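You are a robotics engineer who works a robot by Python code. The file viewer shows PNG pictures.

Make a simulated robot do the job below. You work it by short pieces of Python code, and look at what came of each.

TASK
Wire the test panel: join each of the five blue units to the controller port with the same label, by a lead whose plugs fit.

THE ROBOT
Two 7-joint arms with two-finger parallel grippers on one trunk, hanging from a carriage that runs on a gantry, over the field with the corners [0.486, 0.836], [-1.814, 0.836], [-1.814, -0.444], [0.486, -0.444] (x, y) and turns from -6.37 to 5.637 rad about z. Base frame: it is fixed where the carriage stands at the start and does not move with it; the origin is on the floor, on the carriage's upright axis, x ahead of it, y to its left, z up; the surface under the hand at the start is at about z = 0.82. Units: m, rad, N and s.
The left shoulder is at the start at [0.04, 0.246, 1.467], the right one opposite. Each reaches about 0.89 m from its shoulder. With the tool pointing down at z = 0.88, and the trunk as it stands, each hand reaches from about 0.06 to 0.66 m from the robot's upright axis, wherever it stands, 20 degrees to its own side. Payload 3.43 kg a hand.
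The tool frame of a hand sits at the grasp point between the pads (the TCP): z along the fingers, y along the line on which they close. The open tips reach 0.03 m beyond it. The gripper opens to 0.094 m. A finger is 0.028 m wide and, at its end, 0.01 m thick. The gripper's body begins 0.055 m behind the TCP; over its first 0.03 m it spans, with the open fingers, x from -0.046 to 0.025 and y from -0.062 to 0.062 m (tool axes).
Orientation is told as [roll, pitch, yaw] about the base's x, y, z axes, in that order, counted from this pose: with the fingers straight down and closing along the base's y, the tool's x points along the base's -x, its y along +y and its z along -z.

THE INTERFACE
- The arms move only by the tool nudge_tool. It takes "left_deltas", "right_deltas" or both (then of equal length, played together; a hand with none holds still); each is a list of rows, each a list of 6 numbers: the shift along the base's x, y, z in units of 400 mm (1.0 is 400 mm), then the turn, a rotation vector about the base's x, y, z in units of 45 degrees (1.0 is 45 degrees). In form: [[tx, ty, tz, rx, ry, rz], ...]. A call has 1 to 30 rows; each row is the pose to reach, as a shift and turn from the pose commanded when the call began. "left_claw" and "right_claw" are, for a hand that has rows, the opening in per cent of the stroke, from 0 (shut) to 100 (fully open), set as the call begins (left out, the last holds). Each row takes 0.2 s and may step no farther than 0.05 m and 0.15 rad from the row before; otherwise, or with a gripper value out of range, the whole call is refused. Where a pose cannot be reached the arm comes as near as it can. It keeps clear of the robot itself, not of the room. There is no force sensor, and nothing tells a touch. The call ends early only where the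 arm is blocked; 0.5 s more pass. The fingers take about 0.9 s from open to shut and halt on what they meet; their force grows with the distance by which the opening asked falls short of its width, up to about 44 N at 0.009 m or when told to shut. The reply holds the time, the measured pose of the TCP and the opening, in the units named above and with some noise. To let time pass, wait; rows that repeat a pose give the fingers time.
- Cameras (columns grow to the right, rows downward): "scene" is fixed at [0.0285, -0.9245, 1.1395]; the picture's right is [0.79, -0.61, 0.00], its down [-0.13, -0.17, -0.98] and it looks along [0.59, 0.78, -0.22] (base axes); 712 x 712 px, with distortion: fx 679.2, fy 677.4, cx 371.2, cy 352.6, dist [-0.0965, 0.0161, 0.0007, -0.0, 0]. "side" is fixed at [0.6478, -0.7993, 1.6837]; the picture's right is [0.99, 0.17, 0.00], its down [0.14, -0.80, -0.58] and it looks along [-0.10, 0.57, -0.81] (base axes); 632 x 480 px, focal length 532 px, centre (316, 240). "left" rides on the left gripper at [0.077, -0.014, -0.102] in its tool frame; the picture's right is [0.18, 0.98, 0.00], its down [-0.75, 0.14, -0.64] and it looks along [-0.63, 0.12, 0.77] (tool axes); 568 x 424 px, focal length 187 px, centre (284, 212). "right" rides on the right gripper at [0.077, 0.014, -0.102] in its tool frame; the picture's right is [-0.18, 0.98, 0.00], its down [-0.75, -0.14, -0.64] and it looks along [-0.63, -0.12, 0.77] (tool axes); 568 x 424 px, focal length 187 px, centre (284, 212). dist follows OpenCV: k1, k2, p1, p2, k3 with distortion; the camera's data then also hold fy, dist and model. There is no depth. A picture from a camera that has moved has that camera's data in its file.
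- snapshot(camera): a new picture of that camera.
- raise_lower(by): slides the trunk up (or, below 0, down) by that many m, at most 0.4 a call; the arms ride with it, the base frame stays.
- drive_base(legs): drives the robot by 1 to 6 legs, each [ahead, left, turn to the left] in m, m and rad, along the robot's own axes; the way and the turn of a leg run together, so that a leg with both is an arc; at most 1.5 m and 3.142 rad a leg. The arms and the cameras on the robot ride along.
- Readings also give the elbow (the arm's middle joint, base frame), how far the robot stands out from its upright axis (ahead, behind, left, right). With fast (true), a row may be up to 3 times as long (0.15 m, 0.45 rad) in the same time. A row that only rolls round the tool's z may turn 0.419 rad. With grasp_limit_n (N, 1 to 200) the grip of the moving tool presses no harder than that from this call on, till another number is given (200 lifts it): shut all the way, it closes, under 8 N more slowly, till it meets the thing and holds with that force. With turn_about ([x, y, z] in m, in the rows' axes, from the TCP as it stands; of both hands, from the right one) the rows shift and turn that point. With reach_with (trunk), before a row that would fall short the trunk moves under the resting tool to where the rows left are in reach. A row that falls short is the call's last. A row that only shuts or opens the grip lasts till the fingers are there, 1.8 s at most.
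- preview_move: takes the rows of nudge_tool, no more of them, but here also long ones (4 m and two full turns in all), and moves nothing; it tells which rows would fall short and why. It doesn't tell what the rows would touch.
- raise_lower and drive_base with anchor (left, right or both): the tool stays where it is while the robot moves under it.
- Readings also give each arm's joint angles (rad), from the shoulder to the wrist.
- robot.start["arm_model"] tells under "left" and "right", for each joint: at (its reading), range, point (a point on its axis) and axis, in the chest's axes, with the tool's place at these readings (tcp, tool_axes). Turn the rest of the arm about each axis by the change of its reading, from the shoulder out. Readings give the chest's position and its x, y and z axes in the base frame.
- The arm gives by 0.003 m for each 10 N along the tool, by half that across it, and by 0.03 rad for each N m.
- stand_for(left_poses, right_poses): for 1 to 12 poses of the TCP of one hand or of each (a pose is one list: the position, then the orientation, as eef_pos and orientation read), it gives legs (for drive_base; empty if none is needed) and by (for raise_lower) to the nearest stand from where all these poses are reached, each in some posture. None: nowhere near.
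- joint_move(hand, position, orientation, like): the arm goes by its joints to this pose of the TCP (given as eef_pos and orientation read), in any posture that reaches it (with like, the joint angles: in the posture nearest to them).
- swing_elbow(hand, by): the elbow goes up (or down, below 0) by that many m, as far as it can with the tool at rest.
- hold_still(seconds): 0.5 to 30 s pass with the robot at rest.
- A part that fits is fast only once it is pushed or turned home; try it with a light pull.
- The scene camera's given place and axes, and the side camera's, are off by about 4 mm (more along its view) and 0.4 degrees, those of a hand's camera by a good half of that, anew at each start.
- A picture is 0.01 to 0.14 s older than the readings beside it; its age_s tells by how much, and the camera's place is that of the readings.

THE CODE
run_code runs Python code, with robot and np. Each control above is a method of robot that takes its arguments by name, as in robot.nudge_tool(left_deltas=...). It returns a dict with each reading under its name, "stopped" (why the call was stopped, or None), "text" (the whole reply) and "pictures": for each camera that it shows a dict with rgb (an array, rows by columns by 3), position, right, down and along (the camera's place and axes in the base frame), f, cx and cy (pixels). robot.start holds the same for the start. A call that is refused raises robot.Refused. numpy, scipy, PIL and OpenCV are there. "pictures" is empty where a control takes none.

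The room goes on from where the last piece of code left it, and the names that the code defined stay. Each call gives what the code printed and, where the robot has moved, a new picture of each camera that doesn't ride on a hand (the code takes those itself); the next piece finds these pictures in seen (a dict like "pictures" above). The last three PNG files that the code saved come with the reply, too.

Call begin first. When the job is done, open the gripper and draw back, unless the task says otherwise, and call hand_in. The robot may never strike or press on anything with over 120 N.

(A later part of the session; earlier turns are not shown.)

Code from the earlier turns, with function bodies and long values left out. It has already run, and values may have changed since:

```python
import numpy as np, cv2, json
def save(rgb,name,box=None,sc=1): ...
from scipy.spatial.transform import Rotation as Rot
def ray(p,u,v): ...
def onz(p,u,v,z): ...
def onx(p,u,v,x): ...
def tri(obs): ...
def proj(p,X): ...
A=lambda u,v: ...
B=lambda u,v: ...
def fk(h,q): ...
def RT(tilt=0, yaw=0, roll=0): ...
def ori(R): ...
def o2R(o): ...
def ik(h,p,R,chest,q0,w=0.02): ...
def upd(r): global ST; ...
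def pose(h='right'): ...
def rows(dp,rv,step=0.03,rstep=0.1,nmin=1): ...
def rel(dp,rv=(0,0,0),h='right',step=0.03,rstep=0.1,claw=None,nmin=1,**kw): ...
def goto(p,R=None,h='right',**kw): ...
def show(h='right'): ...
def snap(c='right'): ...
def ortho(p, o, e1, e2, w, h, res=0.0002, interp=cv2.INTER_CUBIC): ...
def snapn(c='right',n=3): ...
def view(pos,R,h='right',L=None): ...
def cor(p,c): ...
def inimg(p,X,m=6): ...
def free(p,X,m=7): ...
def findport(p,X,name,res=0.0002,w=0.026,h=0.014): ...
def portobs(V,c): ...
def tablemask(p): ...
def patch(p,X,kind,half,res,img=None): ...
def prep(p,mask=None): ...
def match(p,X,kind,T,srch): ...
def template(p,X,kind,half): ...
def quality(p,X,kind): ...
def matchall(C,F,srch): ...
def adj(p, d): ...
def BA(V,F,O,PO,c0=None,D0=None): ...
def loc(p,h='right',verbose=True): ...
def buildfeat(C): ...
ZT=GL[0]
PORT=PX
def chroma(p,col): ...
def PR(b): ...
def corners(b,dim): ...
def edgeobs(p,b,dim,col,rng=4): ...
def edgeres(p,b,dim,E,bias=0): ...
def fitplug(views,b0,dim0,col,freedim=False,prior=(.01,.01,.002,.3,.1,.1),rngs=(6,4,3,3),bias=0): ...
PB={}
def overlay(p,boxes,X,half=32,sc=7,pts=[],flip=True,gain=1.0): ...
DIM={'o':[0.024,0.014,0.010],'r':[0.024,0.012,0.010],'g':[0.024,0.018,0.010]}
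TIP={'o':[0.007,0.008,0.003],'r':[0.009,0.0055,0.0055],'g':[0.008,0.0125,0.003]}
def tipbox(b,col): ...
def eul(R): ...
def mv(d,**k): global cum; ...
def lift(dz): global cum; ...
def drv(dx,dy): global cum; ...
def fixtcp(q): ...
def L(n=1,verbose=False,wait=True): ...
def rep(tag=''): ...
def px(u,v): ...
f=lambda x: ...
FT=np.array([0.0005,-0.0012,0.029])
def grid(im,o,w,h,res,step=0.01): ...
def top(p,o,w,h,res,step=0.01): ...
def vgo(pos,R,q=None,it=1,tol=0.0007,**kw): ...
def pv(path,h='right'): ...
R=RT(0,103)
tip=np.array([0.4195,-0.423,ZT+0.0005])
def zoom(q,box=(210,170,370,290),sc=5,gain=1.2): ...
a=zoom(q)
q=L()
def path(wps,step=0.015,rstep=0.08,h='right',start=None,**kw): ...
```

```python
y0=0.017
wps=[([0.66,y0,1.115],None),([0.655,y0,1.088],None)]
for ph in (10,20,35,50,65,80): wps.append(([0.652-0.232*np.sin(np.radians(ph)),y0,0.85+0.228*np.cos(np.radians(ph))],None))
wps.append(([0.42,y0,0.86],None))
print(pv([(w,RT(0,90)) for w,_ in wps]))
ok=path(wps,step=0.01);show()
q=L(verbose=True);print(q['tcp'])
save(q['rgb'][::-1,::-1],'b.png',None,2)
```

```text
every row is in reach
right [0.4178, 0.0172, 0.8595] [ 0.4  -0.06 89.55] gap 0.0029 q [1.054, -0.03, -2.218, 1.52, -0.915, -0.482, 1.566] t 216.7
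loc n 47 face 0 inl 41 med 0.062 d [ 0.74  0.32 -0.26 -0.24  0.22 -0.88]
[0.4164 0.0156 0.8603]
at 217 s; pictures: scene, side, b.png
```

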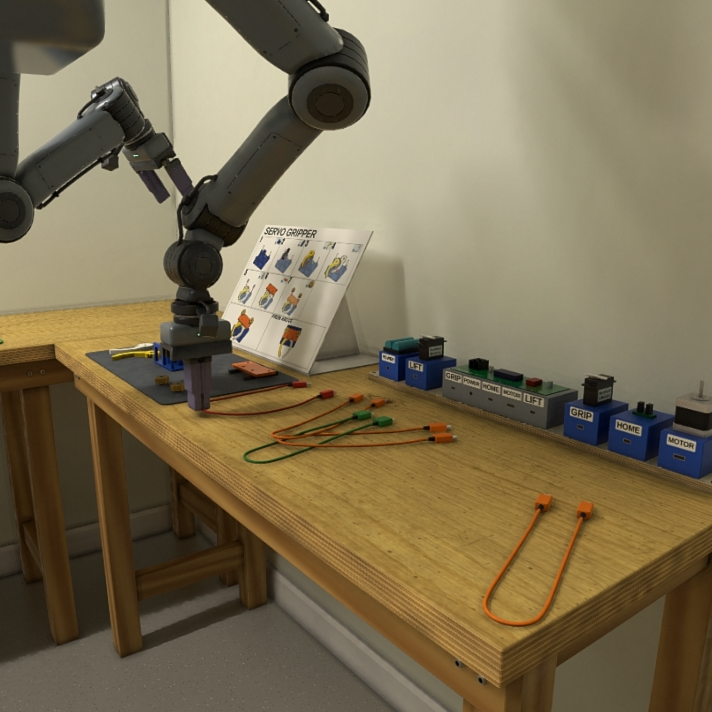

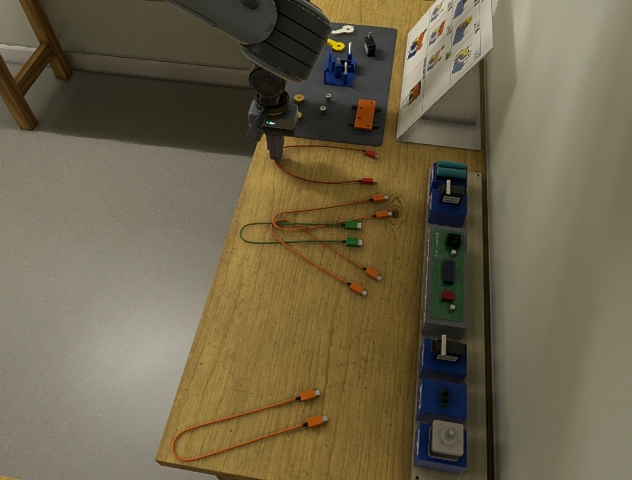

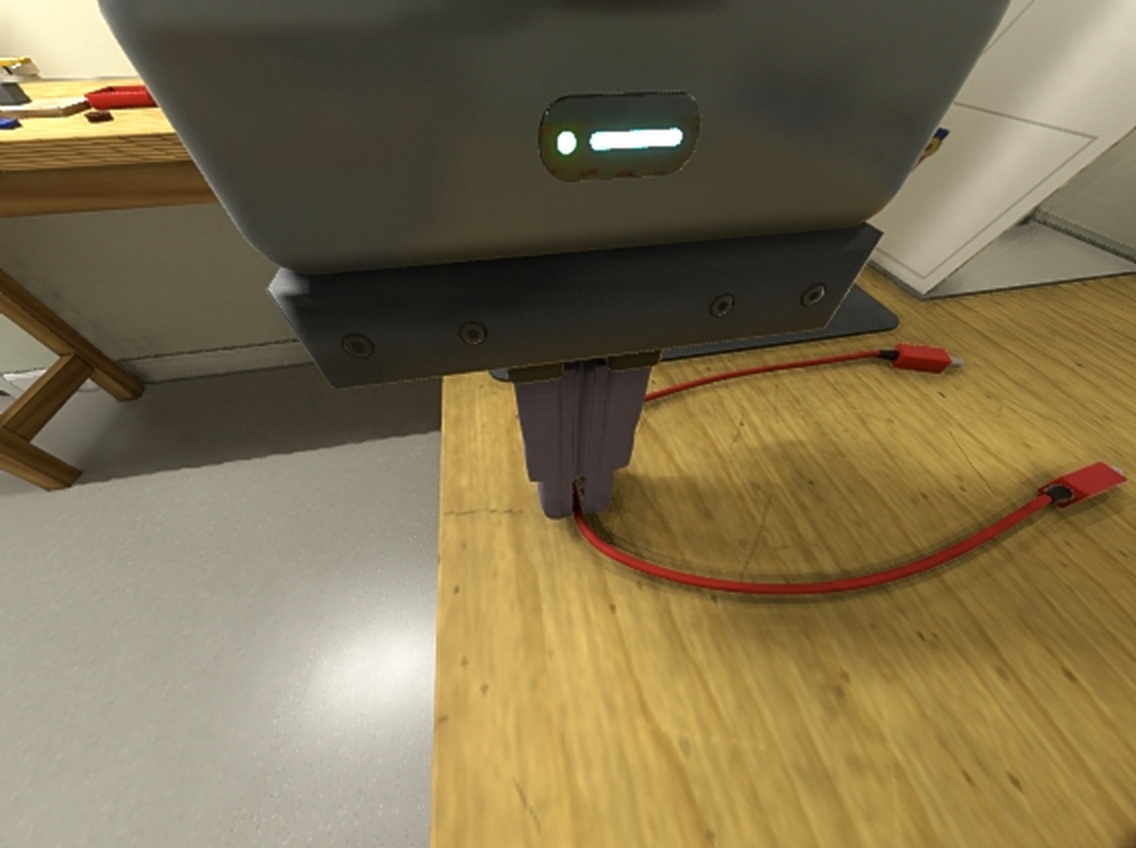

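```python
rel([0,0,-0.008],step=0.004);rel([0,0,0],claw=20,nmin=6,grasp_limit_n=200)
rel([0,0,0.05])
path([([0.55,0.0,0.92],RT(8,0)),([0.60,0.0,0.89],RT(8,0))],step=0.03,rstep=0.13,right_claw=100);show()
W=[L(2,True)]
goto([0.66,0.02,0.89],RT(8,-10));W.append(L(2,True));show()
save(np.hstack([w['rgb'][::-1,::-1] for w in W]),'a.png',None,1.5)
save(top(W[0],[0.6,0.0,ZT+0.005],0.2,0.2,0.00025),'b.png')
```

```text
right [0.6019, 0.0005, 0.8889] [-0.29 -7.79  0.  ] gap 0.0937 q [1.005, 0.11, -1.81, 1.22, -1.014, -0.545, 2.615] t 223.9
loc n 86 face 6 inl 85 med 0.049 d [ 0.9  -1.51  0.04  0.9   0.25 -0.33]
loc n 89 face 0 inl 88 med 0.044 d [-0.23 -0.16 -0.12  0.05 -0.88  1.02]
right [0.6591, 0.0186, 0.8886] [-0.23 -7.79 -9.91] gap 0.0937 q [1.002, -0.037, -1.728, 0.883, -1.025, -0.471, 2.597] t 225.9
at 226 s; pictures: scene, side, a.png, b.png
```

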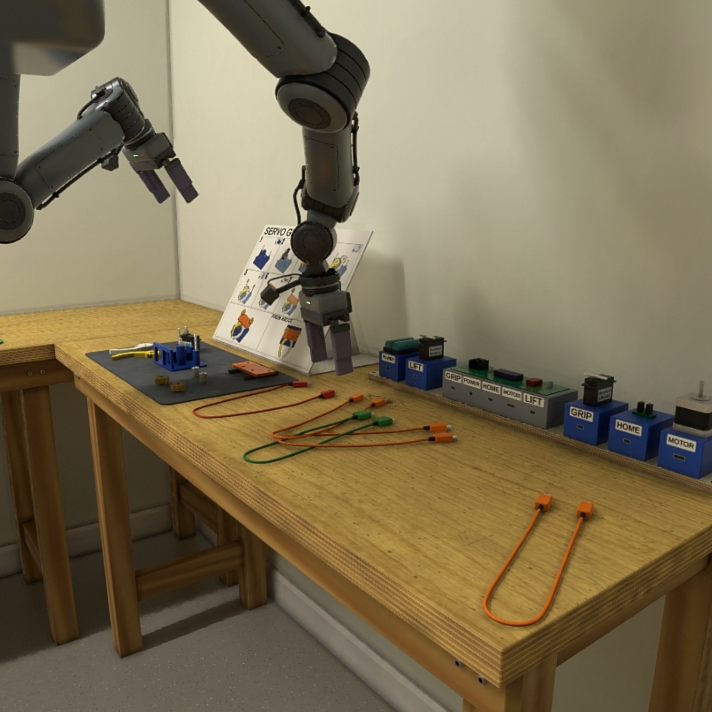

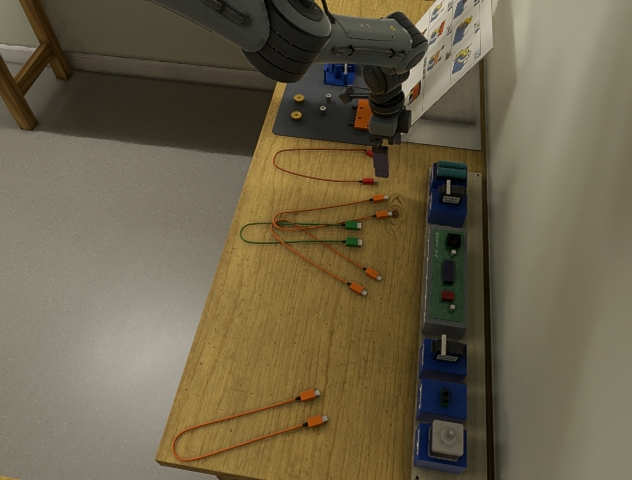

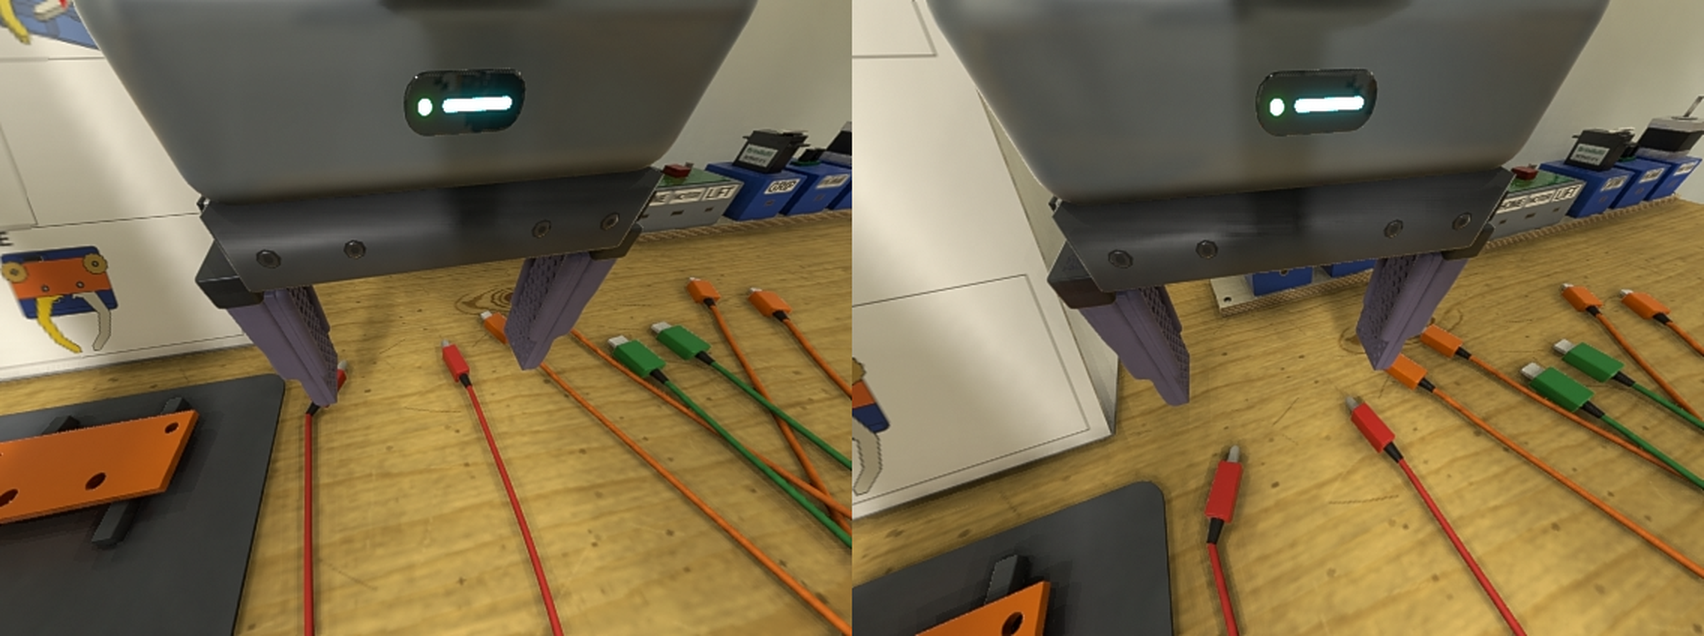

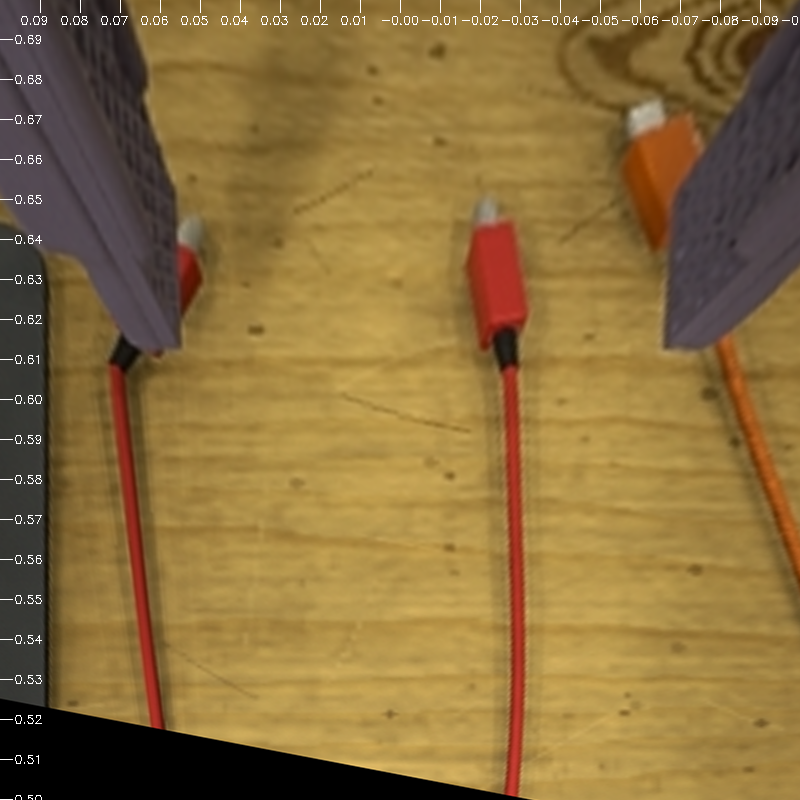

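```python
DIMF={'o':[0.0232,0.0132,0.0090],'r':[0.0234,0.0113,0.0086],'g':[0.0232,0.0172,0.0088]}   # outline size as the camera sees it
TILT=8
def refit(views,b,col,prior=(.01,.01,.0005,.3,.05,.03),rngs=(6,4,3)):
    b0=np.array(b,float)
    b,_,e,ne,_=fitplug(views,b0,DIMF[col],col,False,prior,rngs,bias=0.1)
    print('plug',(b[:2]*1e3).round(1),'z',((b[2]-ZT)*1e3).round(2),np.degrees(b[3:]).round(1),'err',round(e,2),ne)
    return b
def boxes(b,col): return [(corners(b,DIM[col]),(0,255,255)),(tipbox(b,col),(0,0,255))]
def grasp_pose(b,back=0.005,h=0.0028,tilt=TILT):
    R=RT(tilt,np.degrees(b[3]));ax=np.array([np.cos(b[3]),np.sin(b[3]),0])
    tip=b[:3]-back*ax;tip[2]=ZT+h
    return tip-R@FT,R
def travel(pos,R,zs=0.92,**kw):
    p0,Rc=pose()
    return path([([p0[0],p0[1],max(zs,p0[2])],None),([pos[0],pos[1],max(zs,pos[2])],R),(pos,R)],step=0.03,rstep=0.12,**kw)
def survey(b,col):
    pos,R=grasp_pose(b);ax=np.array([np.cos(b[3]),np.sin(b[3]),0])
    travel(pos+0.045*ax+[0,0,0.035],R,right_claw=70);v1=L(2)
    goto(pos+[0,0,0.022],R);v2=L(2)
    b=refit([v1,v2],b,col)
    save(np.hstack([overlay(v,boxes(b,col),b[:3],50,7) for v in(v1,v2)]),'a.png')
    return b,v2
b,q=survey(PB['o2b'],'o');print(PB['o2b']);show()
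```

```text
plug [ 634.8 -291.8] z 5.31 [-24.    3.6   8.2] err 0.22 162
[ 0.6346 -0.2916  0.826  -0.4304 -0.0064 -0.0237]
right [0.6252, -0.2854, 0.8746] [  0.11  -8.19 -24.87] gap 0.066 q [0.958, 0.742, -1.731, 1.422, -0.831, -0.471, 2.571] t 231.1
at 231 s; pictures: scene, side, a.png
```

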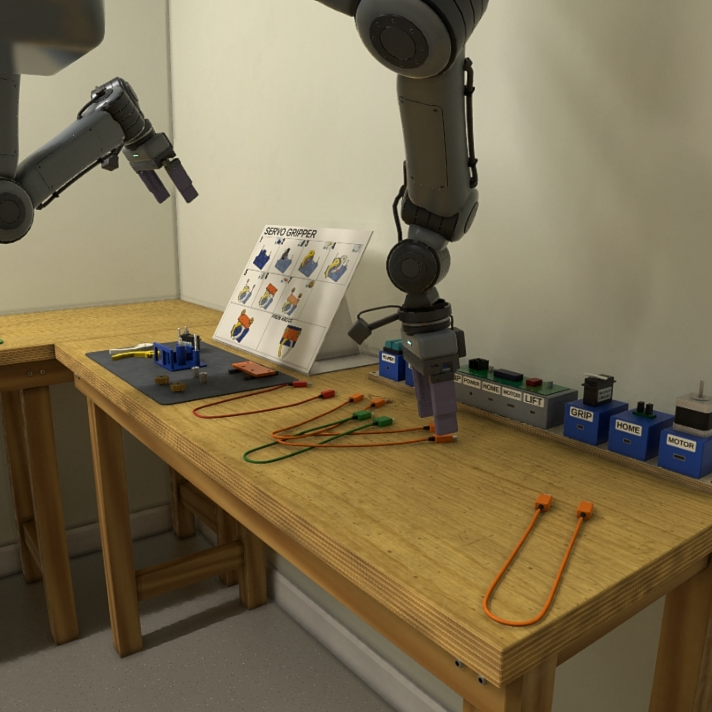

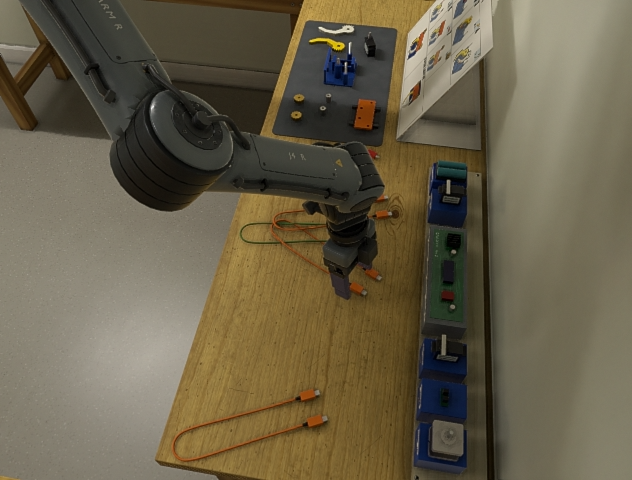

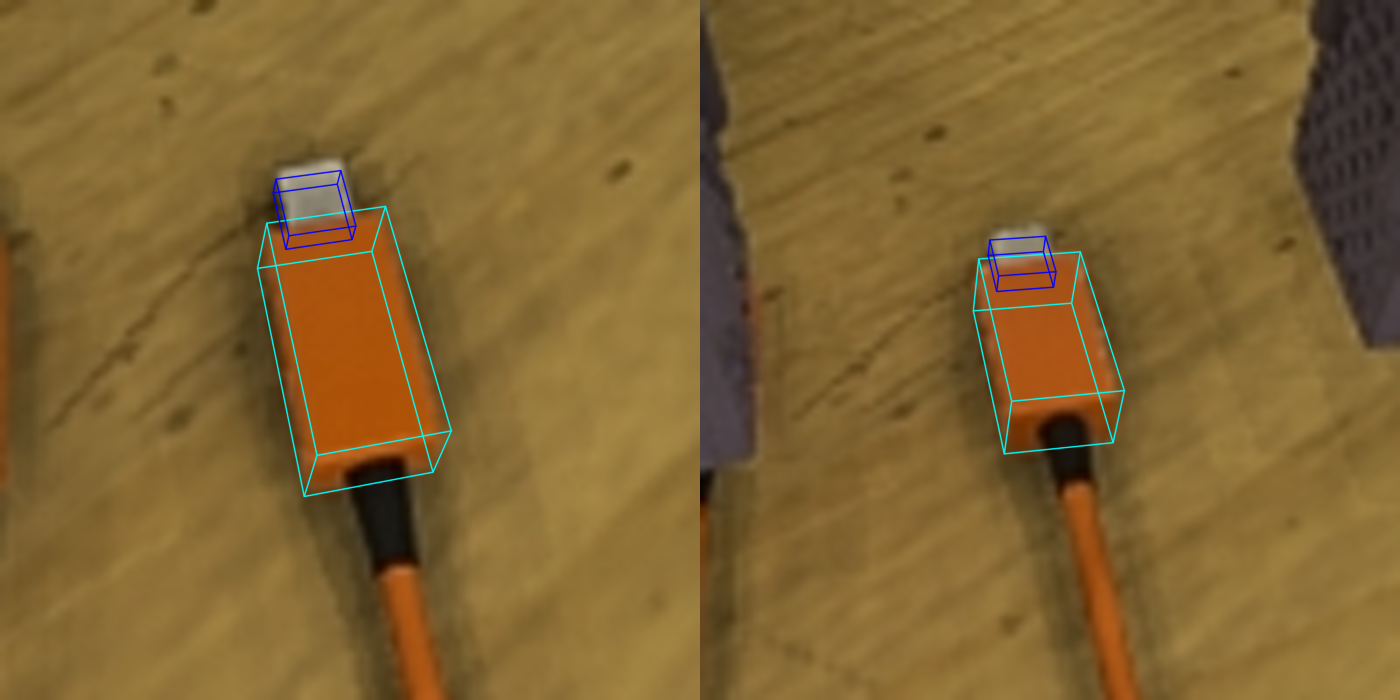

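```python
def flat(b,z=0.005):
    b=np.array(b,float);b[2]=ZT+z;b[4:]=0;return b
TIP['o']=[0.0075,0.008,0.003]
def grasp(b,col,q=None,margin=0.011,h=0.0028,back=0.005,W=None):
    pos,R=grasp_pose(b,h=h,back=back)
    W=DIM[col][1] if W is None else W
    q=vgo(pos+[0,0,0.014],R,q,claw=(W+margin)/0.094*100,nmin=4,step=0.01)
    q=vgo(pos,R,q,step=0.004);q0=q
    print('tip err',((q['tcp']-pos)*1e3).round(2),eul(q['R']).round(2))
    rel([0,0,0],claw=0,nmin=9,grasp_limit_n=200);q=L(2);show()
    print('after close',((q['tcp']-pos)*1e3).round(2),eul(q['R']).round(2))
    # plug in the tool frame: centred between the pads, axis in the pad plane
    G=q['R'].T@(b[:3]-q['tcp']);print('in hand',G*1e3);G[1]=FT[1]
    ax=q['R'].T@PR(b)[:,0];ax[1]=0;ax/=np.linalg.norm(ax)
    GR=np.c_[ax,[0,1,0],np.cross(ax,[0,1,0])]
    H=dict(G=G,GR=GR,col=col,q=q)
    save(np.hstack([overlay(q0,boxes(b,col),b[:3],30,9,gain=1.3),overlay(q,[],b[:3],30,9,gain=1.3),overlay(q,boxes(held(q,H),col),b[:3],30,9,gain=1.3)]),'a.png')
    return H,q
def held(q,H):
    e=Rot.from_matrix(q['R']@H['GR']).as_euler('xyz')
    return np.r_[q['tcp']+q['R']@H['G'],e[2],e[1],e[0]]
b=flat(PB['o2b'])
H,q=grasp(b,'o',q)
```

```text
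tip err [-0.29  0.83 -0.53] [  0.12  -8.2  -24.75]
right [0.6267, -0.2866, 0.852] [  0.11  -8.19 -24.87] gap 0.0125 q [0.922, 0.703, -1.737, 1.335, -0.78, -0.452, 2.525] t 237.4
after close [-0.29  0.83 -0.54] [  0.11  -8.2  -24.75]
in hand [-5.345  -1.879  27.0855]
at 237 s; pictures: scene, side, a.png
```

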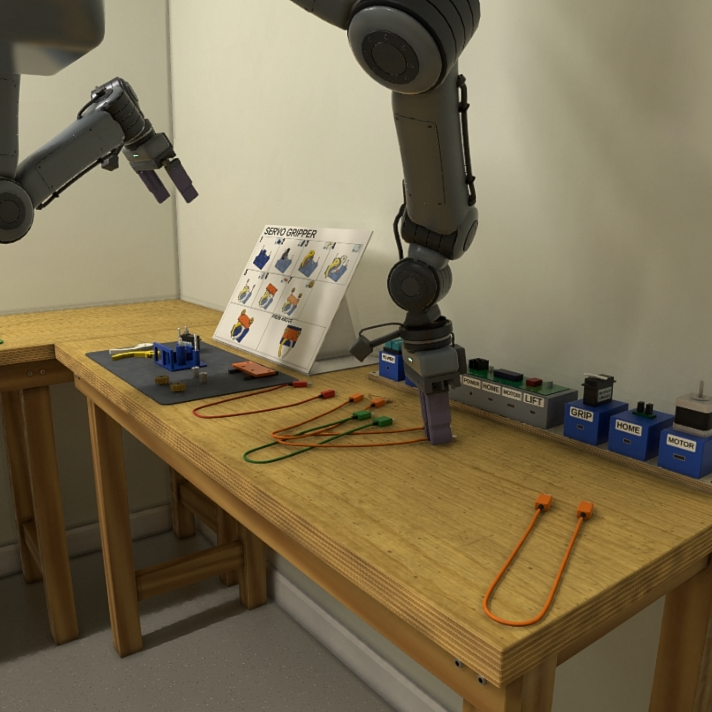

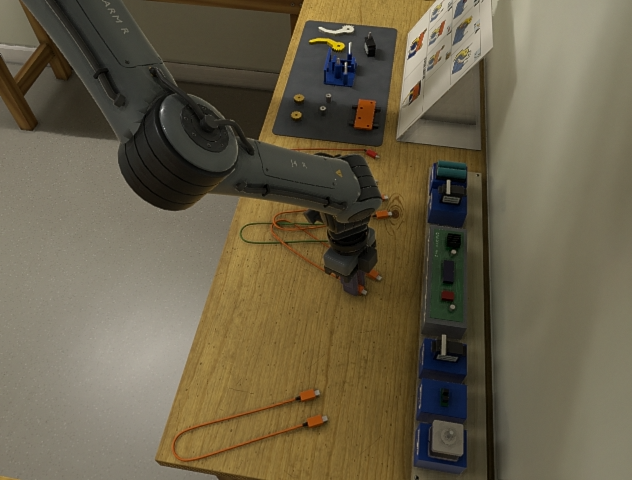

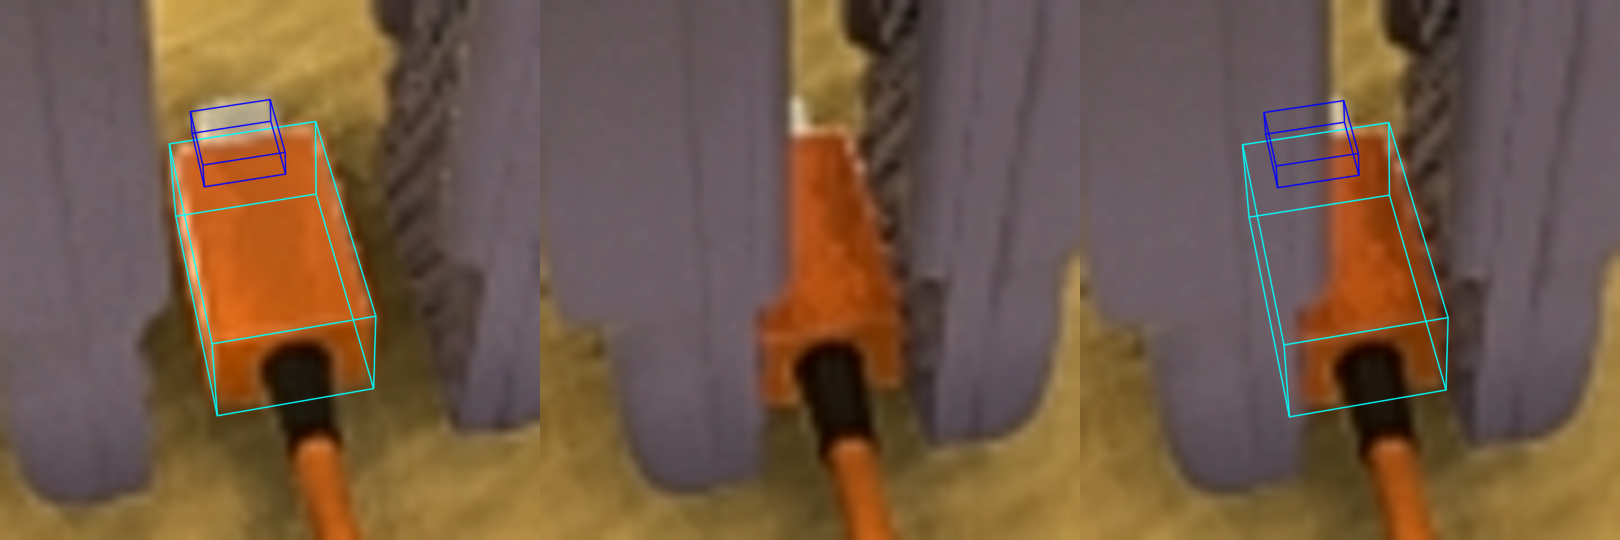

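```python
def plug_target(H,port,gap):
    # gap: metal tip's end to the panel face
    col=H['col'];R=H['GR'].T
    cen=np.array(PORT[port])-[gap+DIM[col][0]/2+TIP[col][0],0,0]
    return cen-R@H['G'],R
def perr(q,H,port):
    b=held(q,H);col=H['col'];t=b[:3]+PR(b)[:,0]*(DIM[col][0]/2+TIP[col][0])
    return (t-PORT[port])*1e3,np.degrees(b[3:])
def pshow(q,H,port,name='a.png'):
    b=held(q,H)
    ims=[overlay(H['q'],[],held(H['q'],H)[:3],30,9,gain=1.4),overlay(q,[],b[:3],30,9,gain=1.4),overlay(q,boxes(b,H['col']),b[:3],30,9,pts=[(PORT[port],(255,0,0))],gain=1.4)]
    save(np.hstack(ims),name)
def carry(H,port,via=[],gap=0.015,up=0.035,step=0.012):
    pos,R=plug_target(H,port,gap);p0,Rc=pose()
    return path([(p0+[0,0,up],None)]+[(v,R) for v in via]+[(pos+[-0.012,0,0.008],R),(pos,R)],step=step)
carry(H,'uGRIP');q=L(2,True);print(perr(q,H,'uGRIP'));pshow(q,H,'uGRIP');show()
save(q['rgb'][::-1,::-1],'b.png',None,2)
```

```text
loc n 133 face 17 inl 129 med 0.035 d [-0.52 -1.94 -1.6  -0.16  0.39  0.2 ]
(array([-14.7318,   1.3794,  -0.2041]), array([ 0.1238,  0.0203, -0.0889]))
right [0.7133, -0.423, 0.8796] [-0.11 -8.14  0.06] gap 0.0125 q [1.061, 0.719, -1.838, 0.925, -0.723, -0.009, 1.847] t 242.0
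at 242 s; pictures: scene, side, a.png, b.png
```

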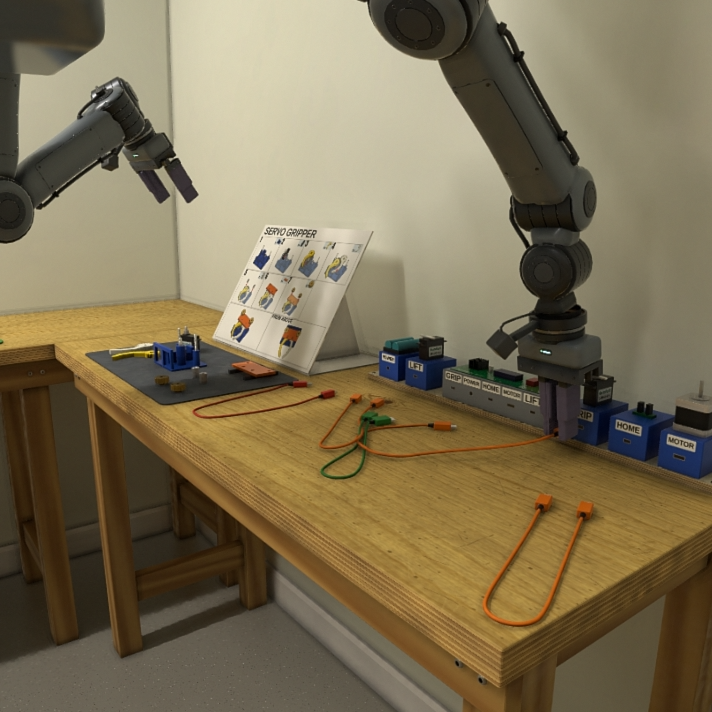

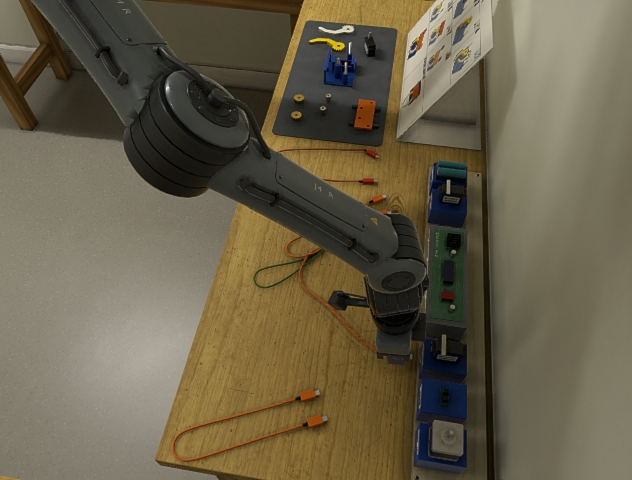

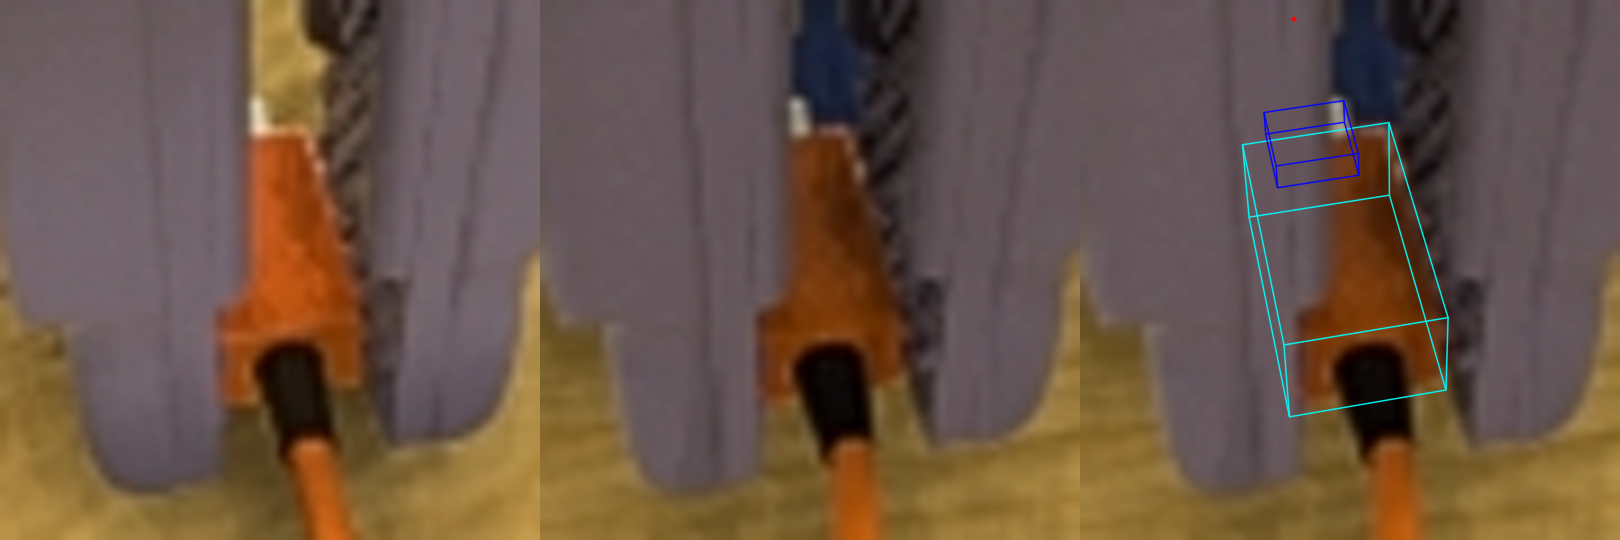

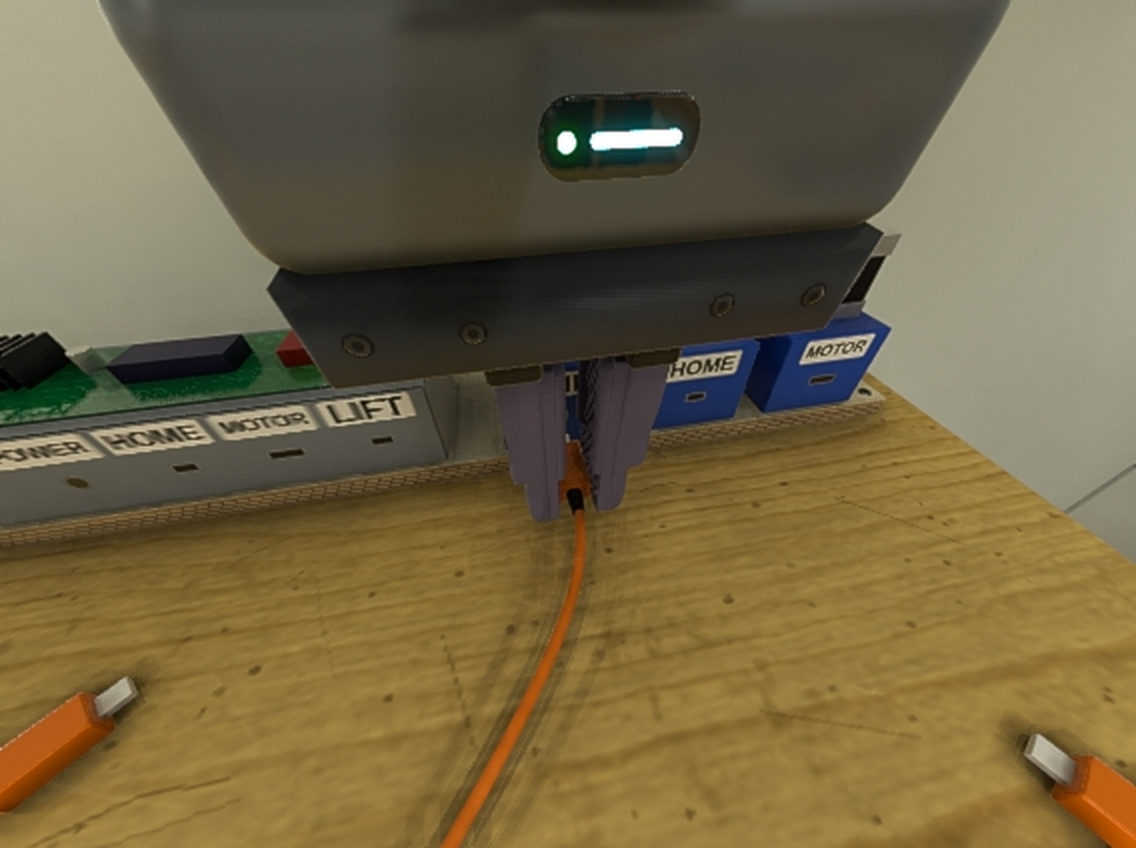

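```python
def align(H,port,q,gap=0.0018,tol=0.3,n=8,bias=(0,0)):
    for i in range(n):
        e,a=perr(q,H,port);e=e-[-gap*1e3,*bias]
        print('align',e.round(2),a.round(2))
        if np.abs(e[1:]).max()<tol and abs(e[0])<0.9 and np.abs(a).max()<0.6: break
        if np.abs(a).max()>0.6:
            pos,R=plug_target(H,port,gap+0.002);q=vgo(pos,R,q,step=0.004);continue
        g=1.0 if np.abs(e).max()>1.5 else 0.75
        rel(-e*g/1e3,step=0.004);q=L()
    return q
def wrench(q,qr):
    return np.degrees(Rot.from_matrix(q['R']@qr['R'].T).as_rotvec())
def feed(H,port,qr,steps,cum=0):
    for d in steps:
        d=np.array(d if np.ndim(d) else [d,0,0])
        rel(d/1e3,step=0.001);cum=cum+d;q=L()
        e,a=perr(q,H,port);print('cmd',np.round(cum,1),'tip',e.round(2),'rot',wrench(q,qr).round(2))
    return q,cum
q=align(H,'uGRIP',q);qr=q
q,cum=feed(H,'uGRIP',qr,[1.5,1.5,1.5]);pshow(q,H,'uGRIP')
```

```text
align [-12.93   1.38  -0.2 ] [ 0.12  0.02 -0.09]
align [-0.53 -0.6  -0.1 ] [ 0.13  0.02 -0.08]
align [-0.59 -0.72 -0.1 ] [ 0.12  0.02 -0.08]
align [0.02 0.1  0.88] [ 0.12  0.01 -0.08]
align [-0.05  0.23 -0.26] [ 0.13  0.01 -0.08]
cmd [1.5 0.  0. ] tip [-0.32  0.53 -0.1 ] rot [-0.02 -0.01 -0.02]
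cmd [3. 0. 0.] tip [ 0.38  0.45 -0.11] rot [-0.02  0.07 -0.02]
cmd [4.5 0.  0. ] tip [ 1.56  0.67 -0.11] rot [-0.03  0.24  0.01]
at 250 s; pictures: scene, side, a.png
```

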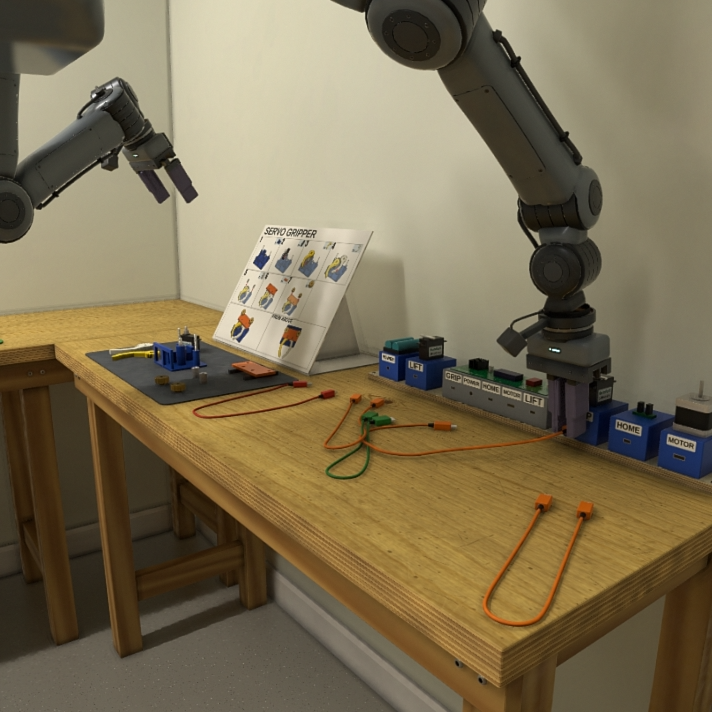

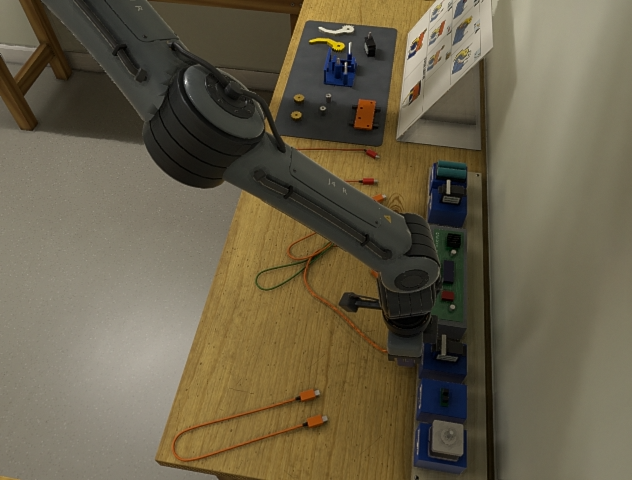

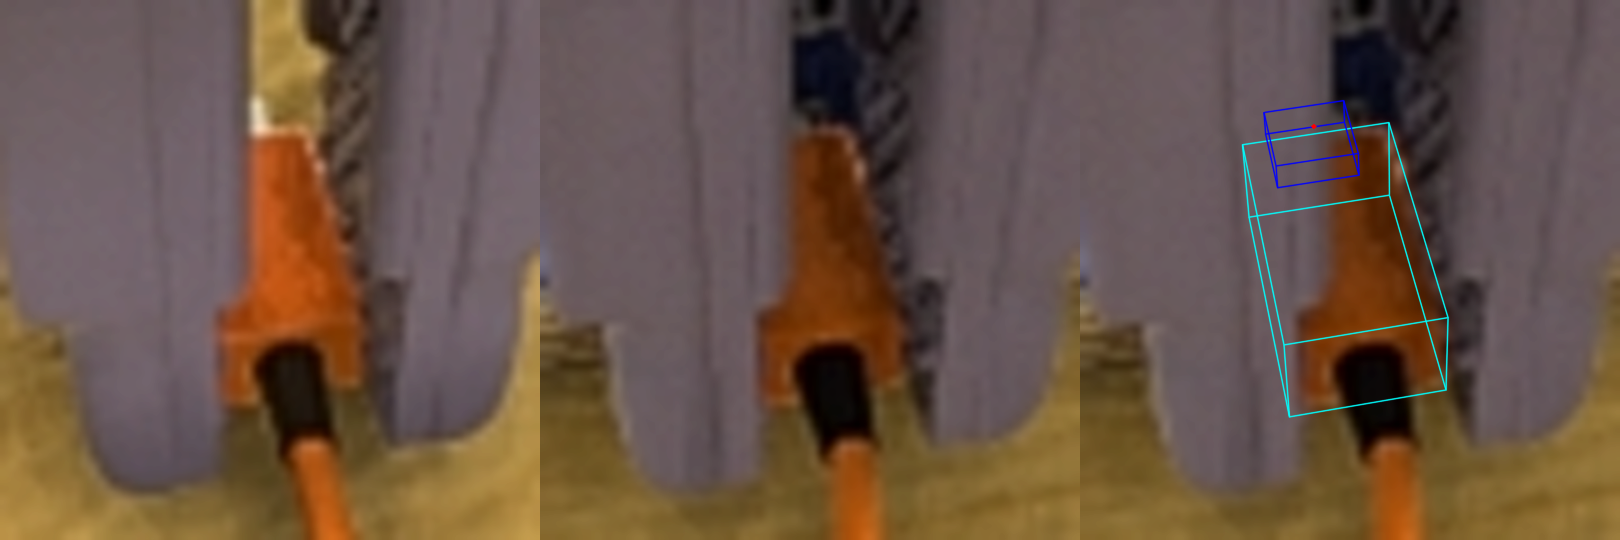

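```python
q,cum=feed(H,'uGRIP',qr,[[1.5,-0.4,0],1.5,1.5],cum);pshow(q,H,'uGRIP')
```

```text
cmd [ 6.  -0.4  0. ] tip [ 1.89  0.54 -0.1 ] rot [0.08 0.29 0.15]
cmd [ 7.5 -0.4  0. ] tip [ 2.74  0.29 -0.13] rot [-0.    0.37  0.09]
cmd [ 9.  -0.4  0. ] tip [ 3.64  0.18 -0.14] rot [-0.03  0.51  0.1 ]
at 253 s; pictures: scene, side, a.png
```

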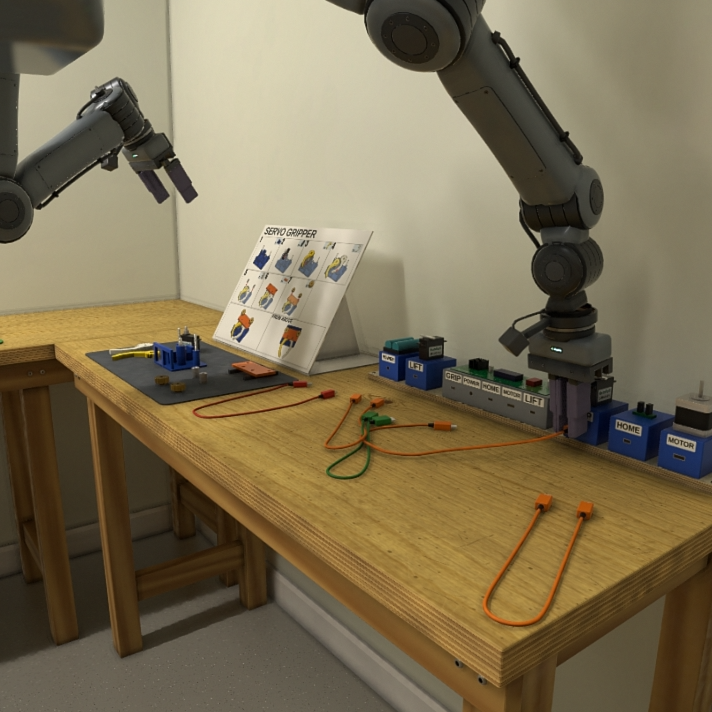

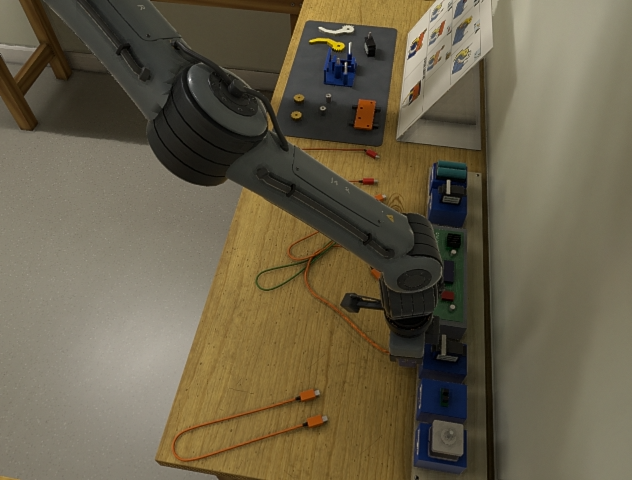

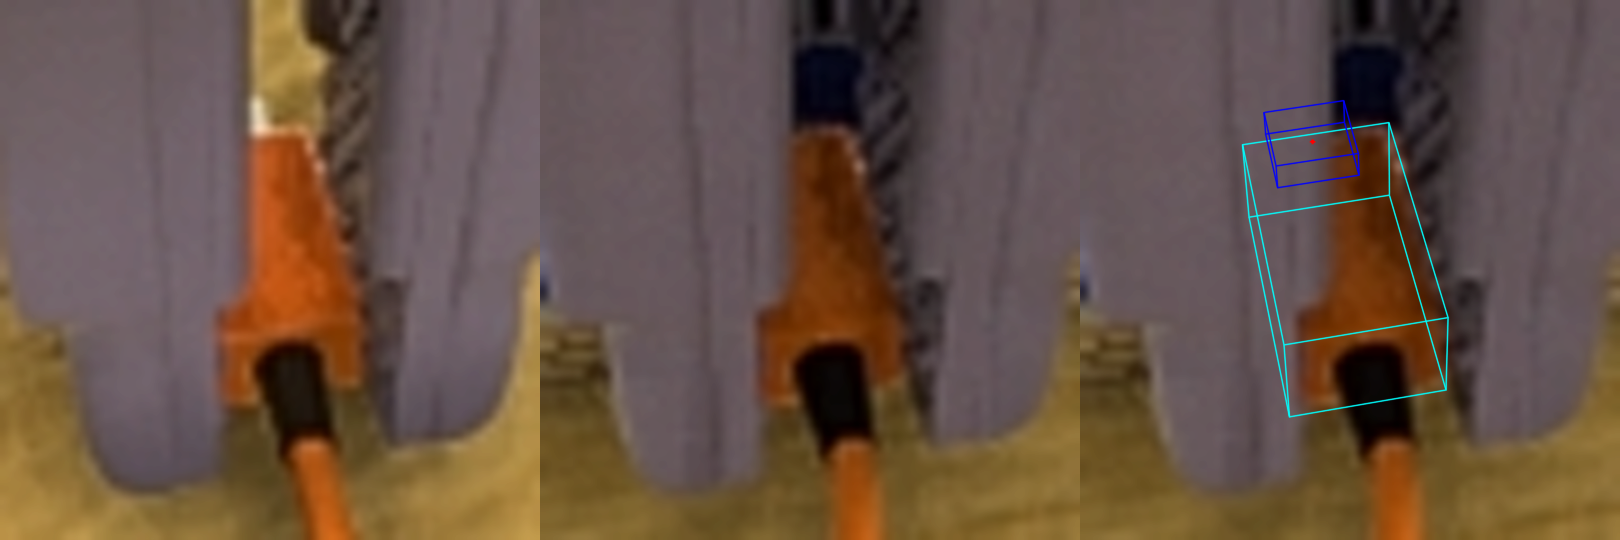

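```python
q,cum=feed(H,'uGRIP',qr,[1.5,1.5],cum);pshow(q,H,'uGRIP')
```

```text
cmd [10.5 -0.4  0. ] tip [ 3.87  0.15 -0.15] rot [-0.01  0.57  0.11]
cmd [12.  -0.4  0. ] tip [ 6.79 -0.02 -0.14] rot [-0.03  0.45  0.03]
at 255 s; pictures: scene, side, a.png
```

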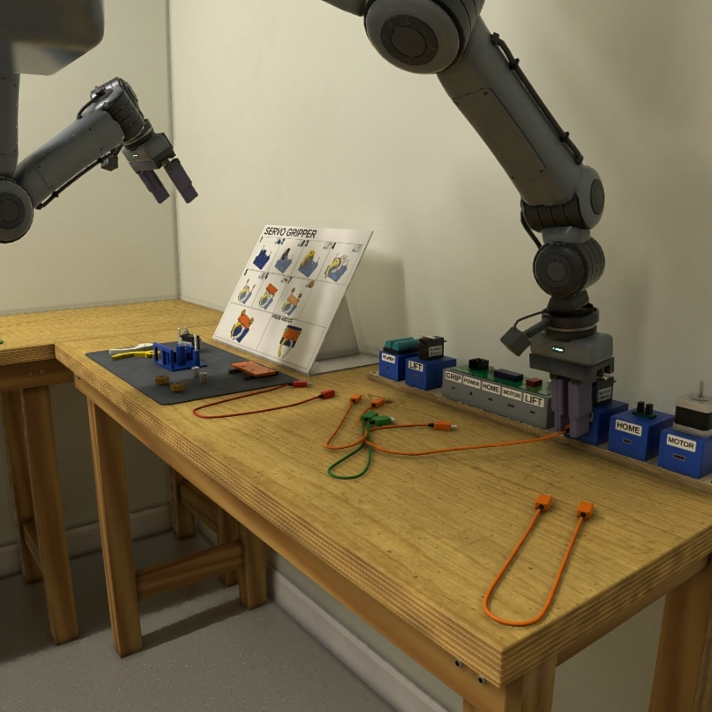

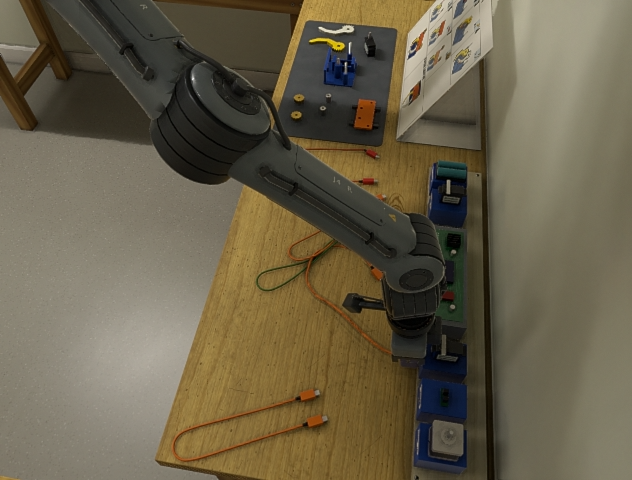

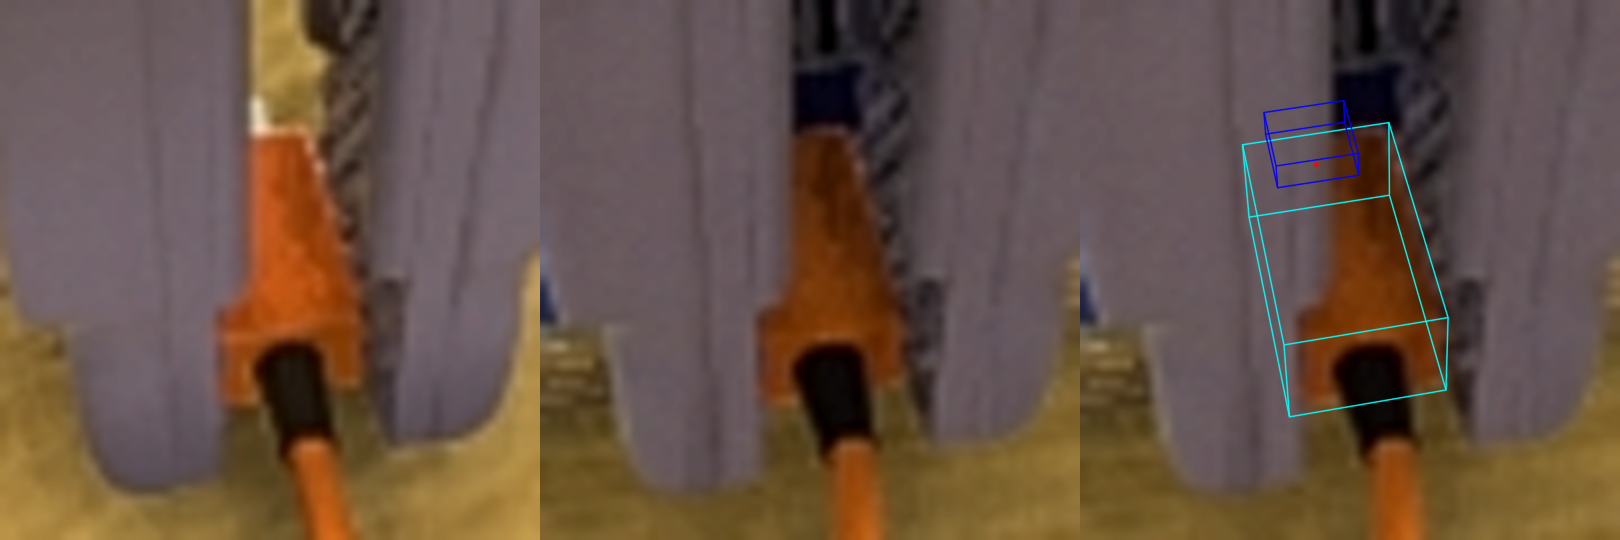

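```python
q,cum=feed(H,'uGRIP',qr,[1.2,1.2],cum);pshow(q,H,'uGRIP')
```

```text
cmd [13.2 -0.4  0. ] tip [ 7.76 -0.07 -0.19] rot [0.05 0.42 0.04]
cmd [14.4 -0.4  0. ] tip [ 7.76 -0.08 -0.18] rot [0.04 0.58 0.04]
at 257 s; pictures: scene, side, a.png
```

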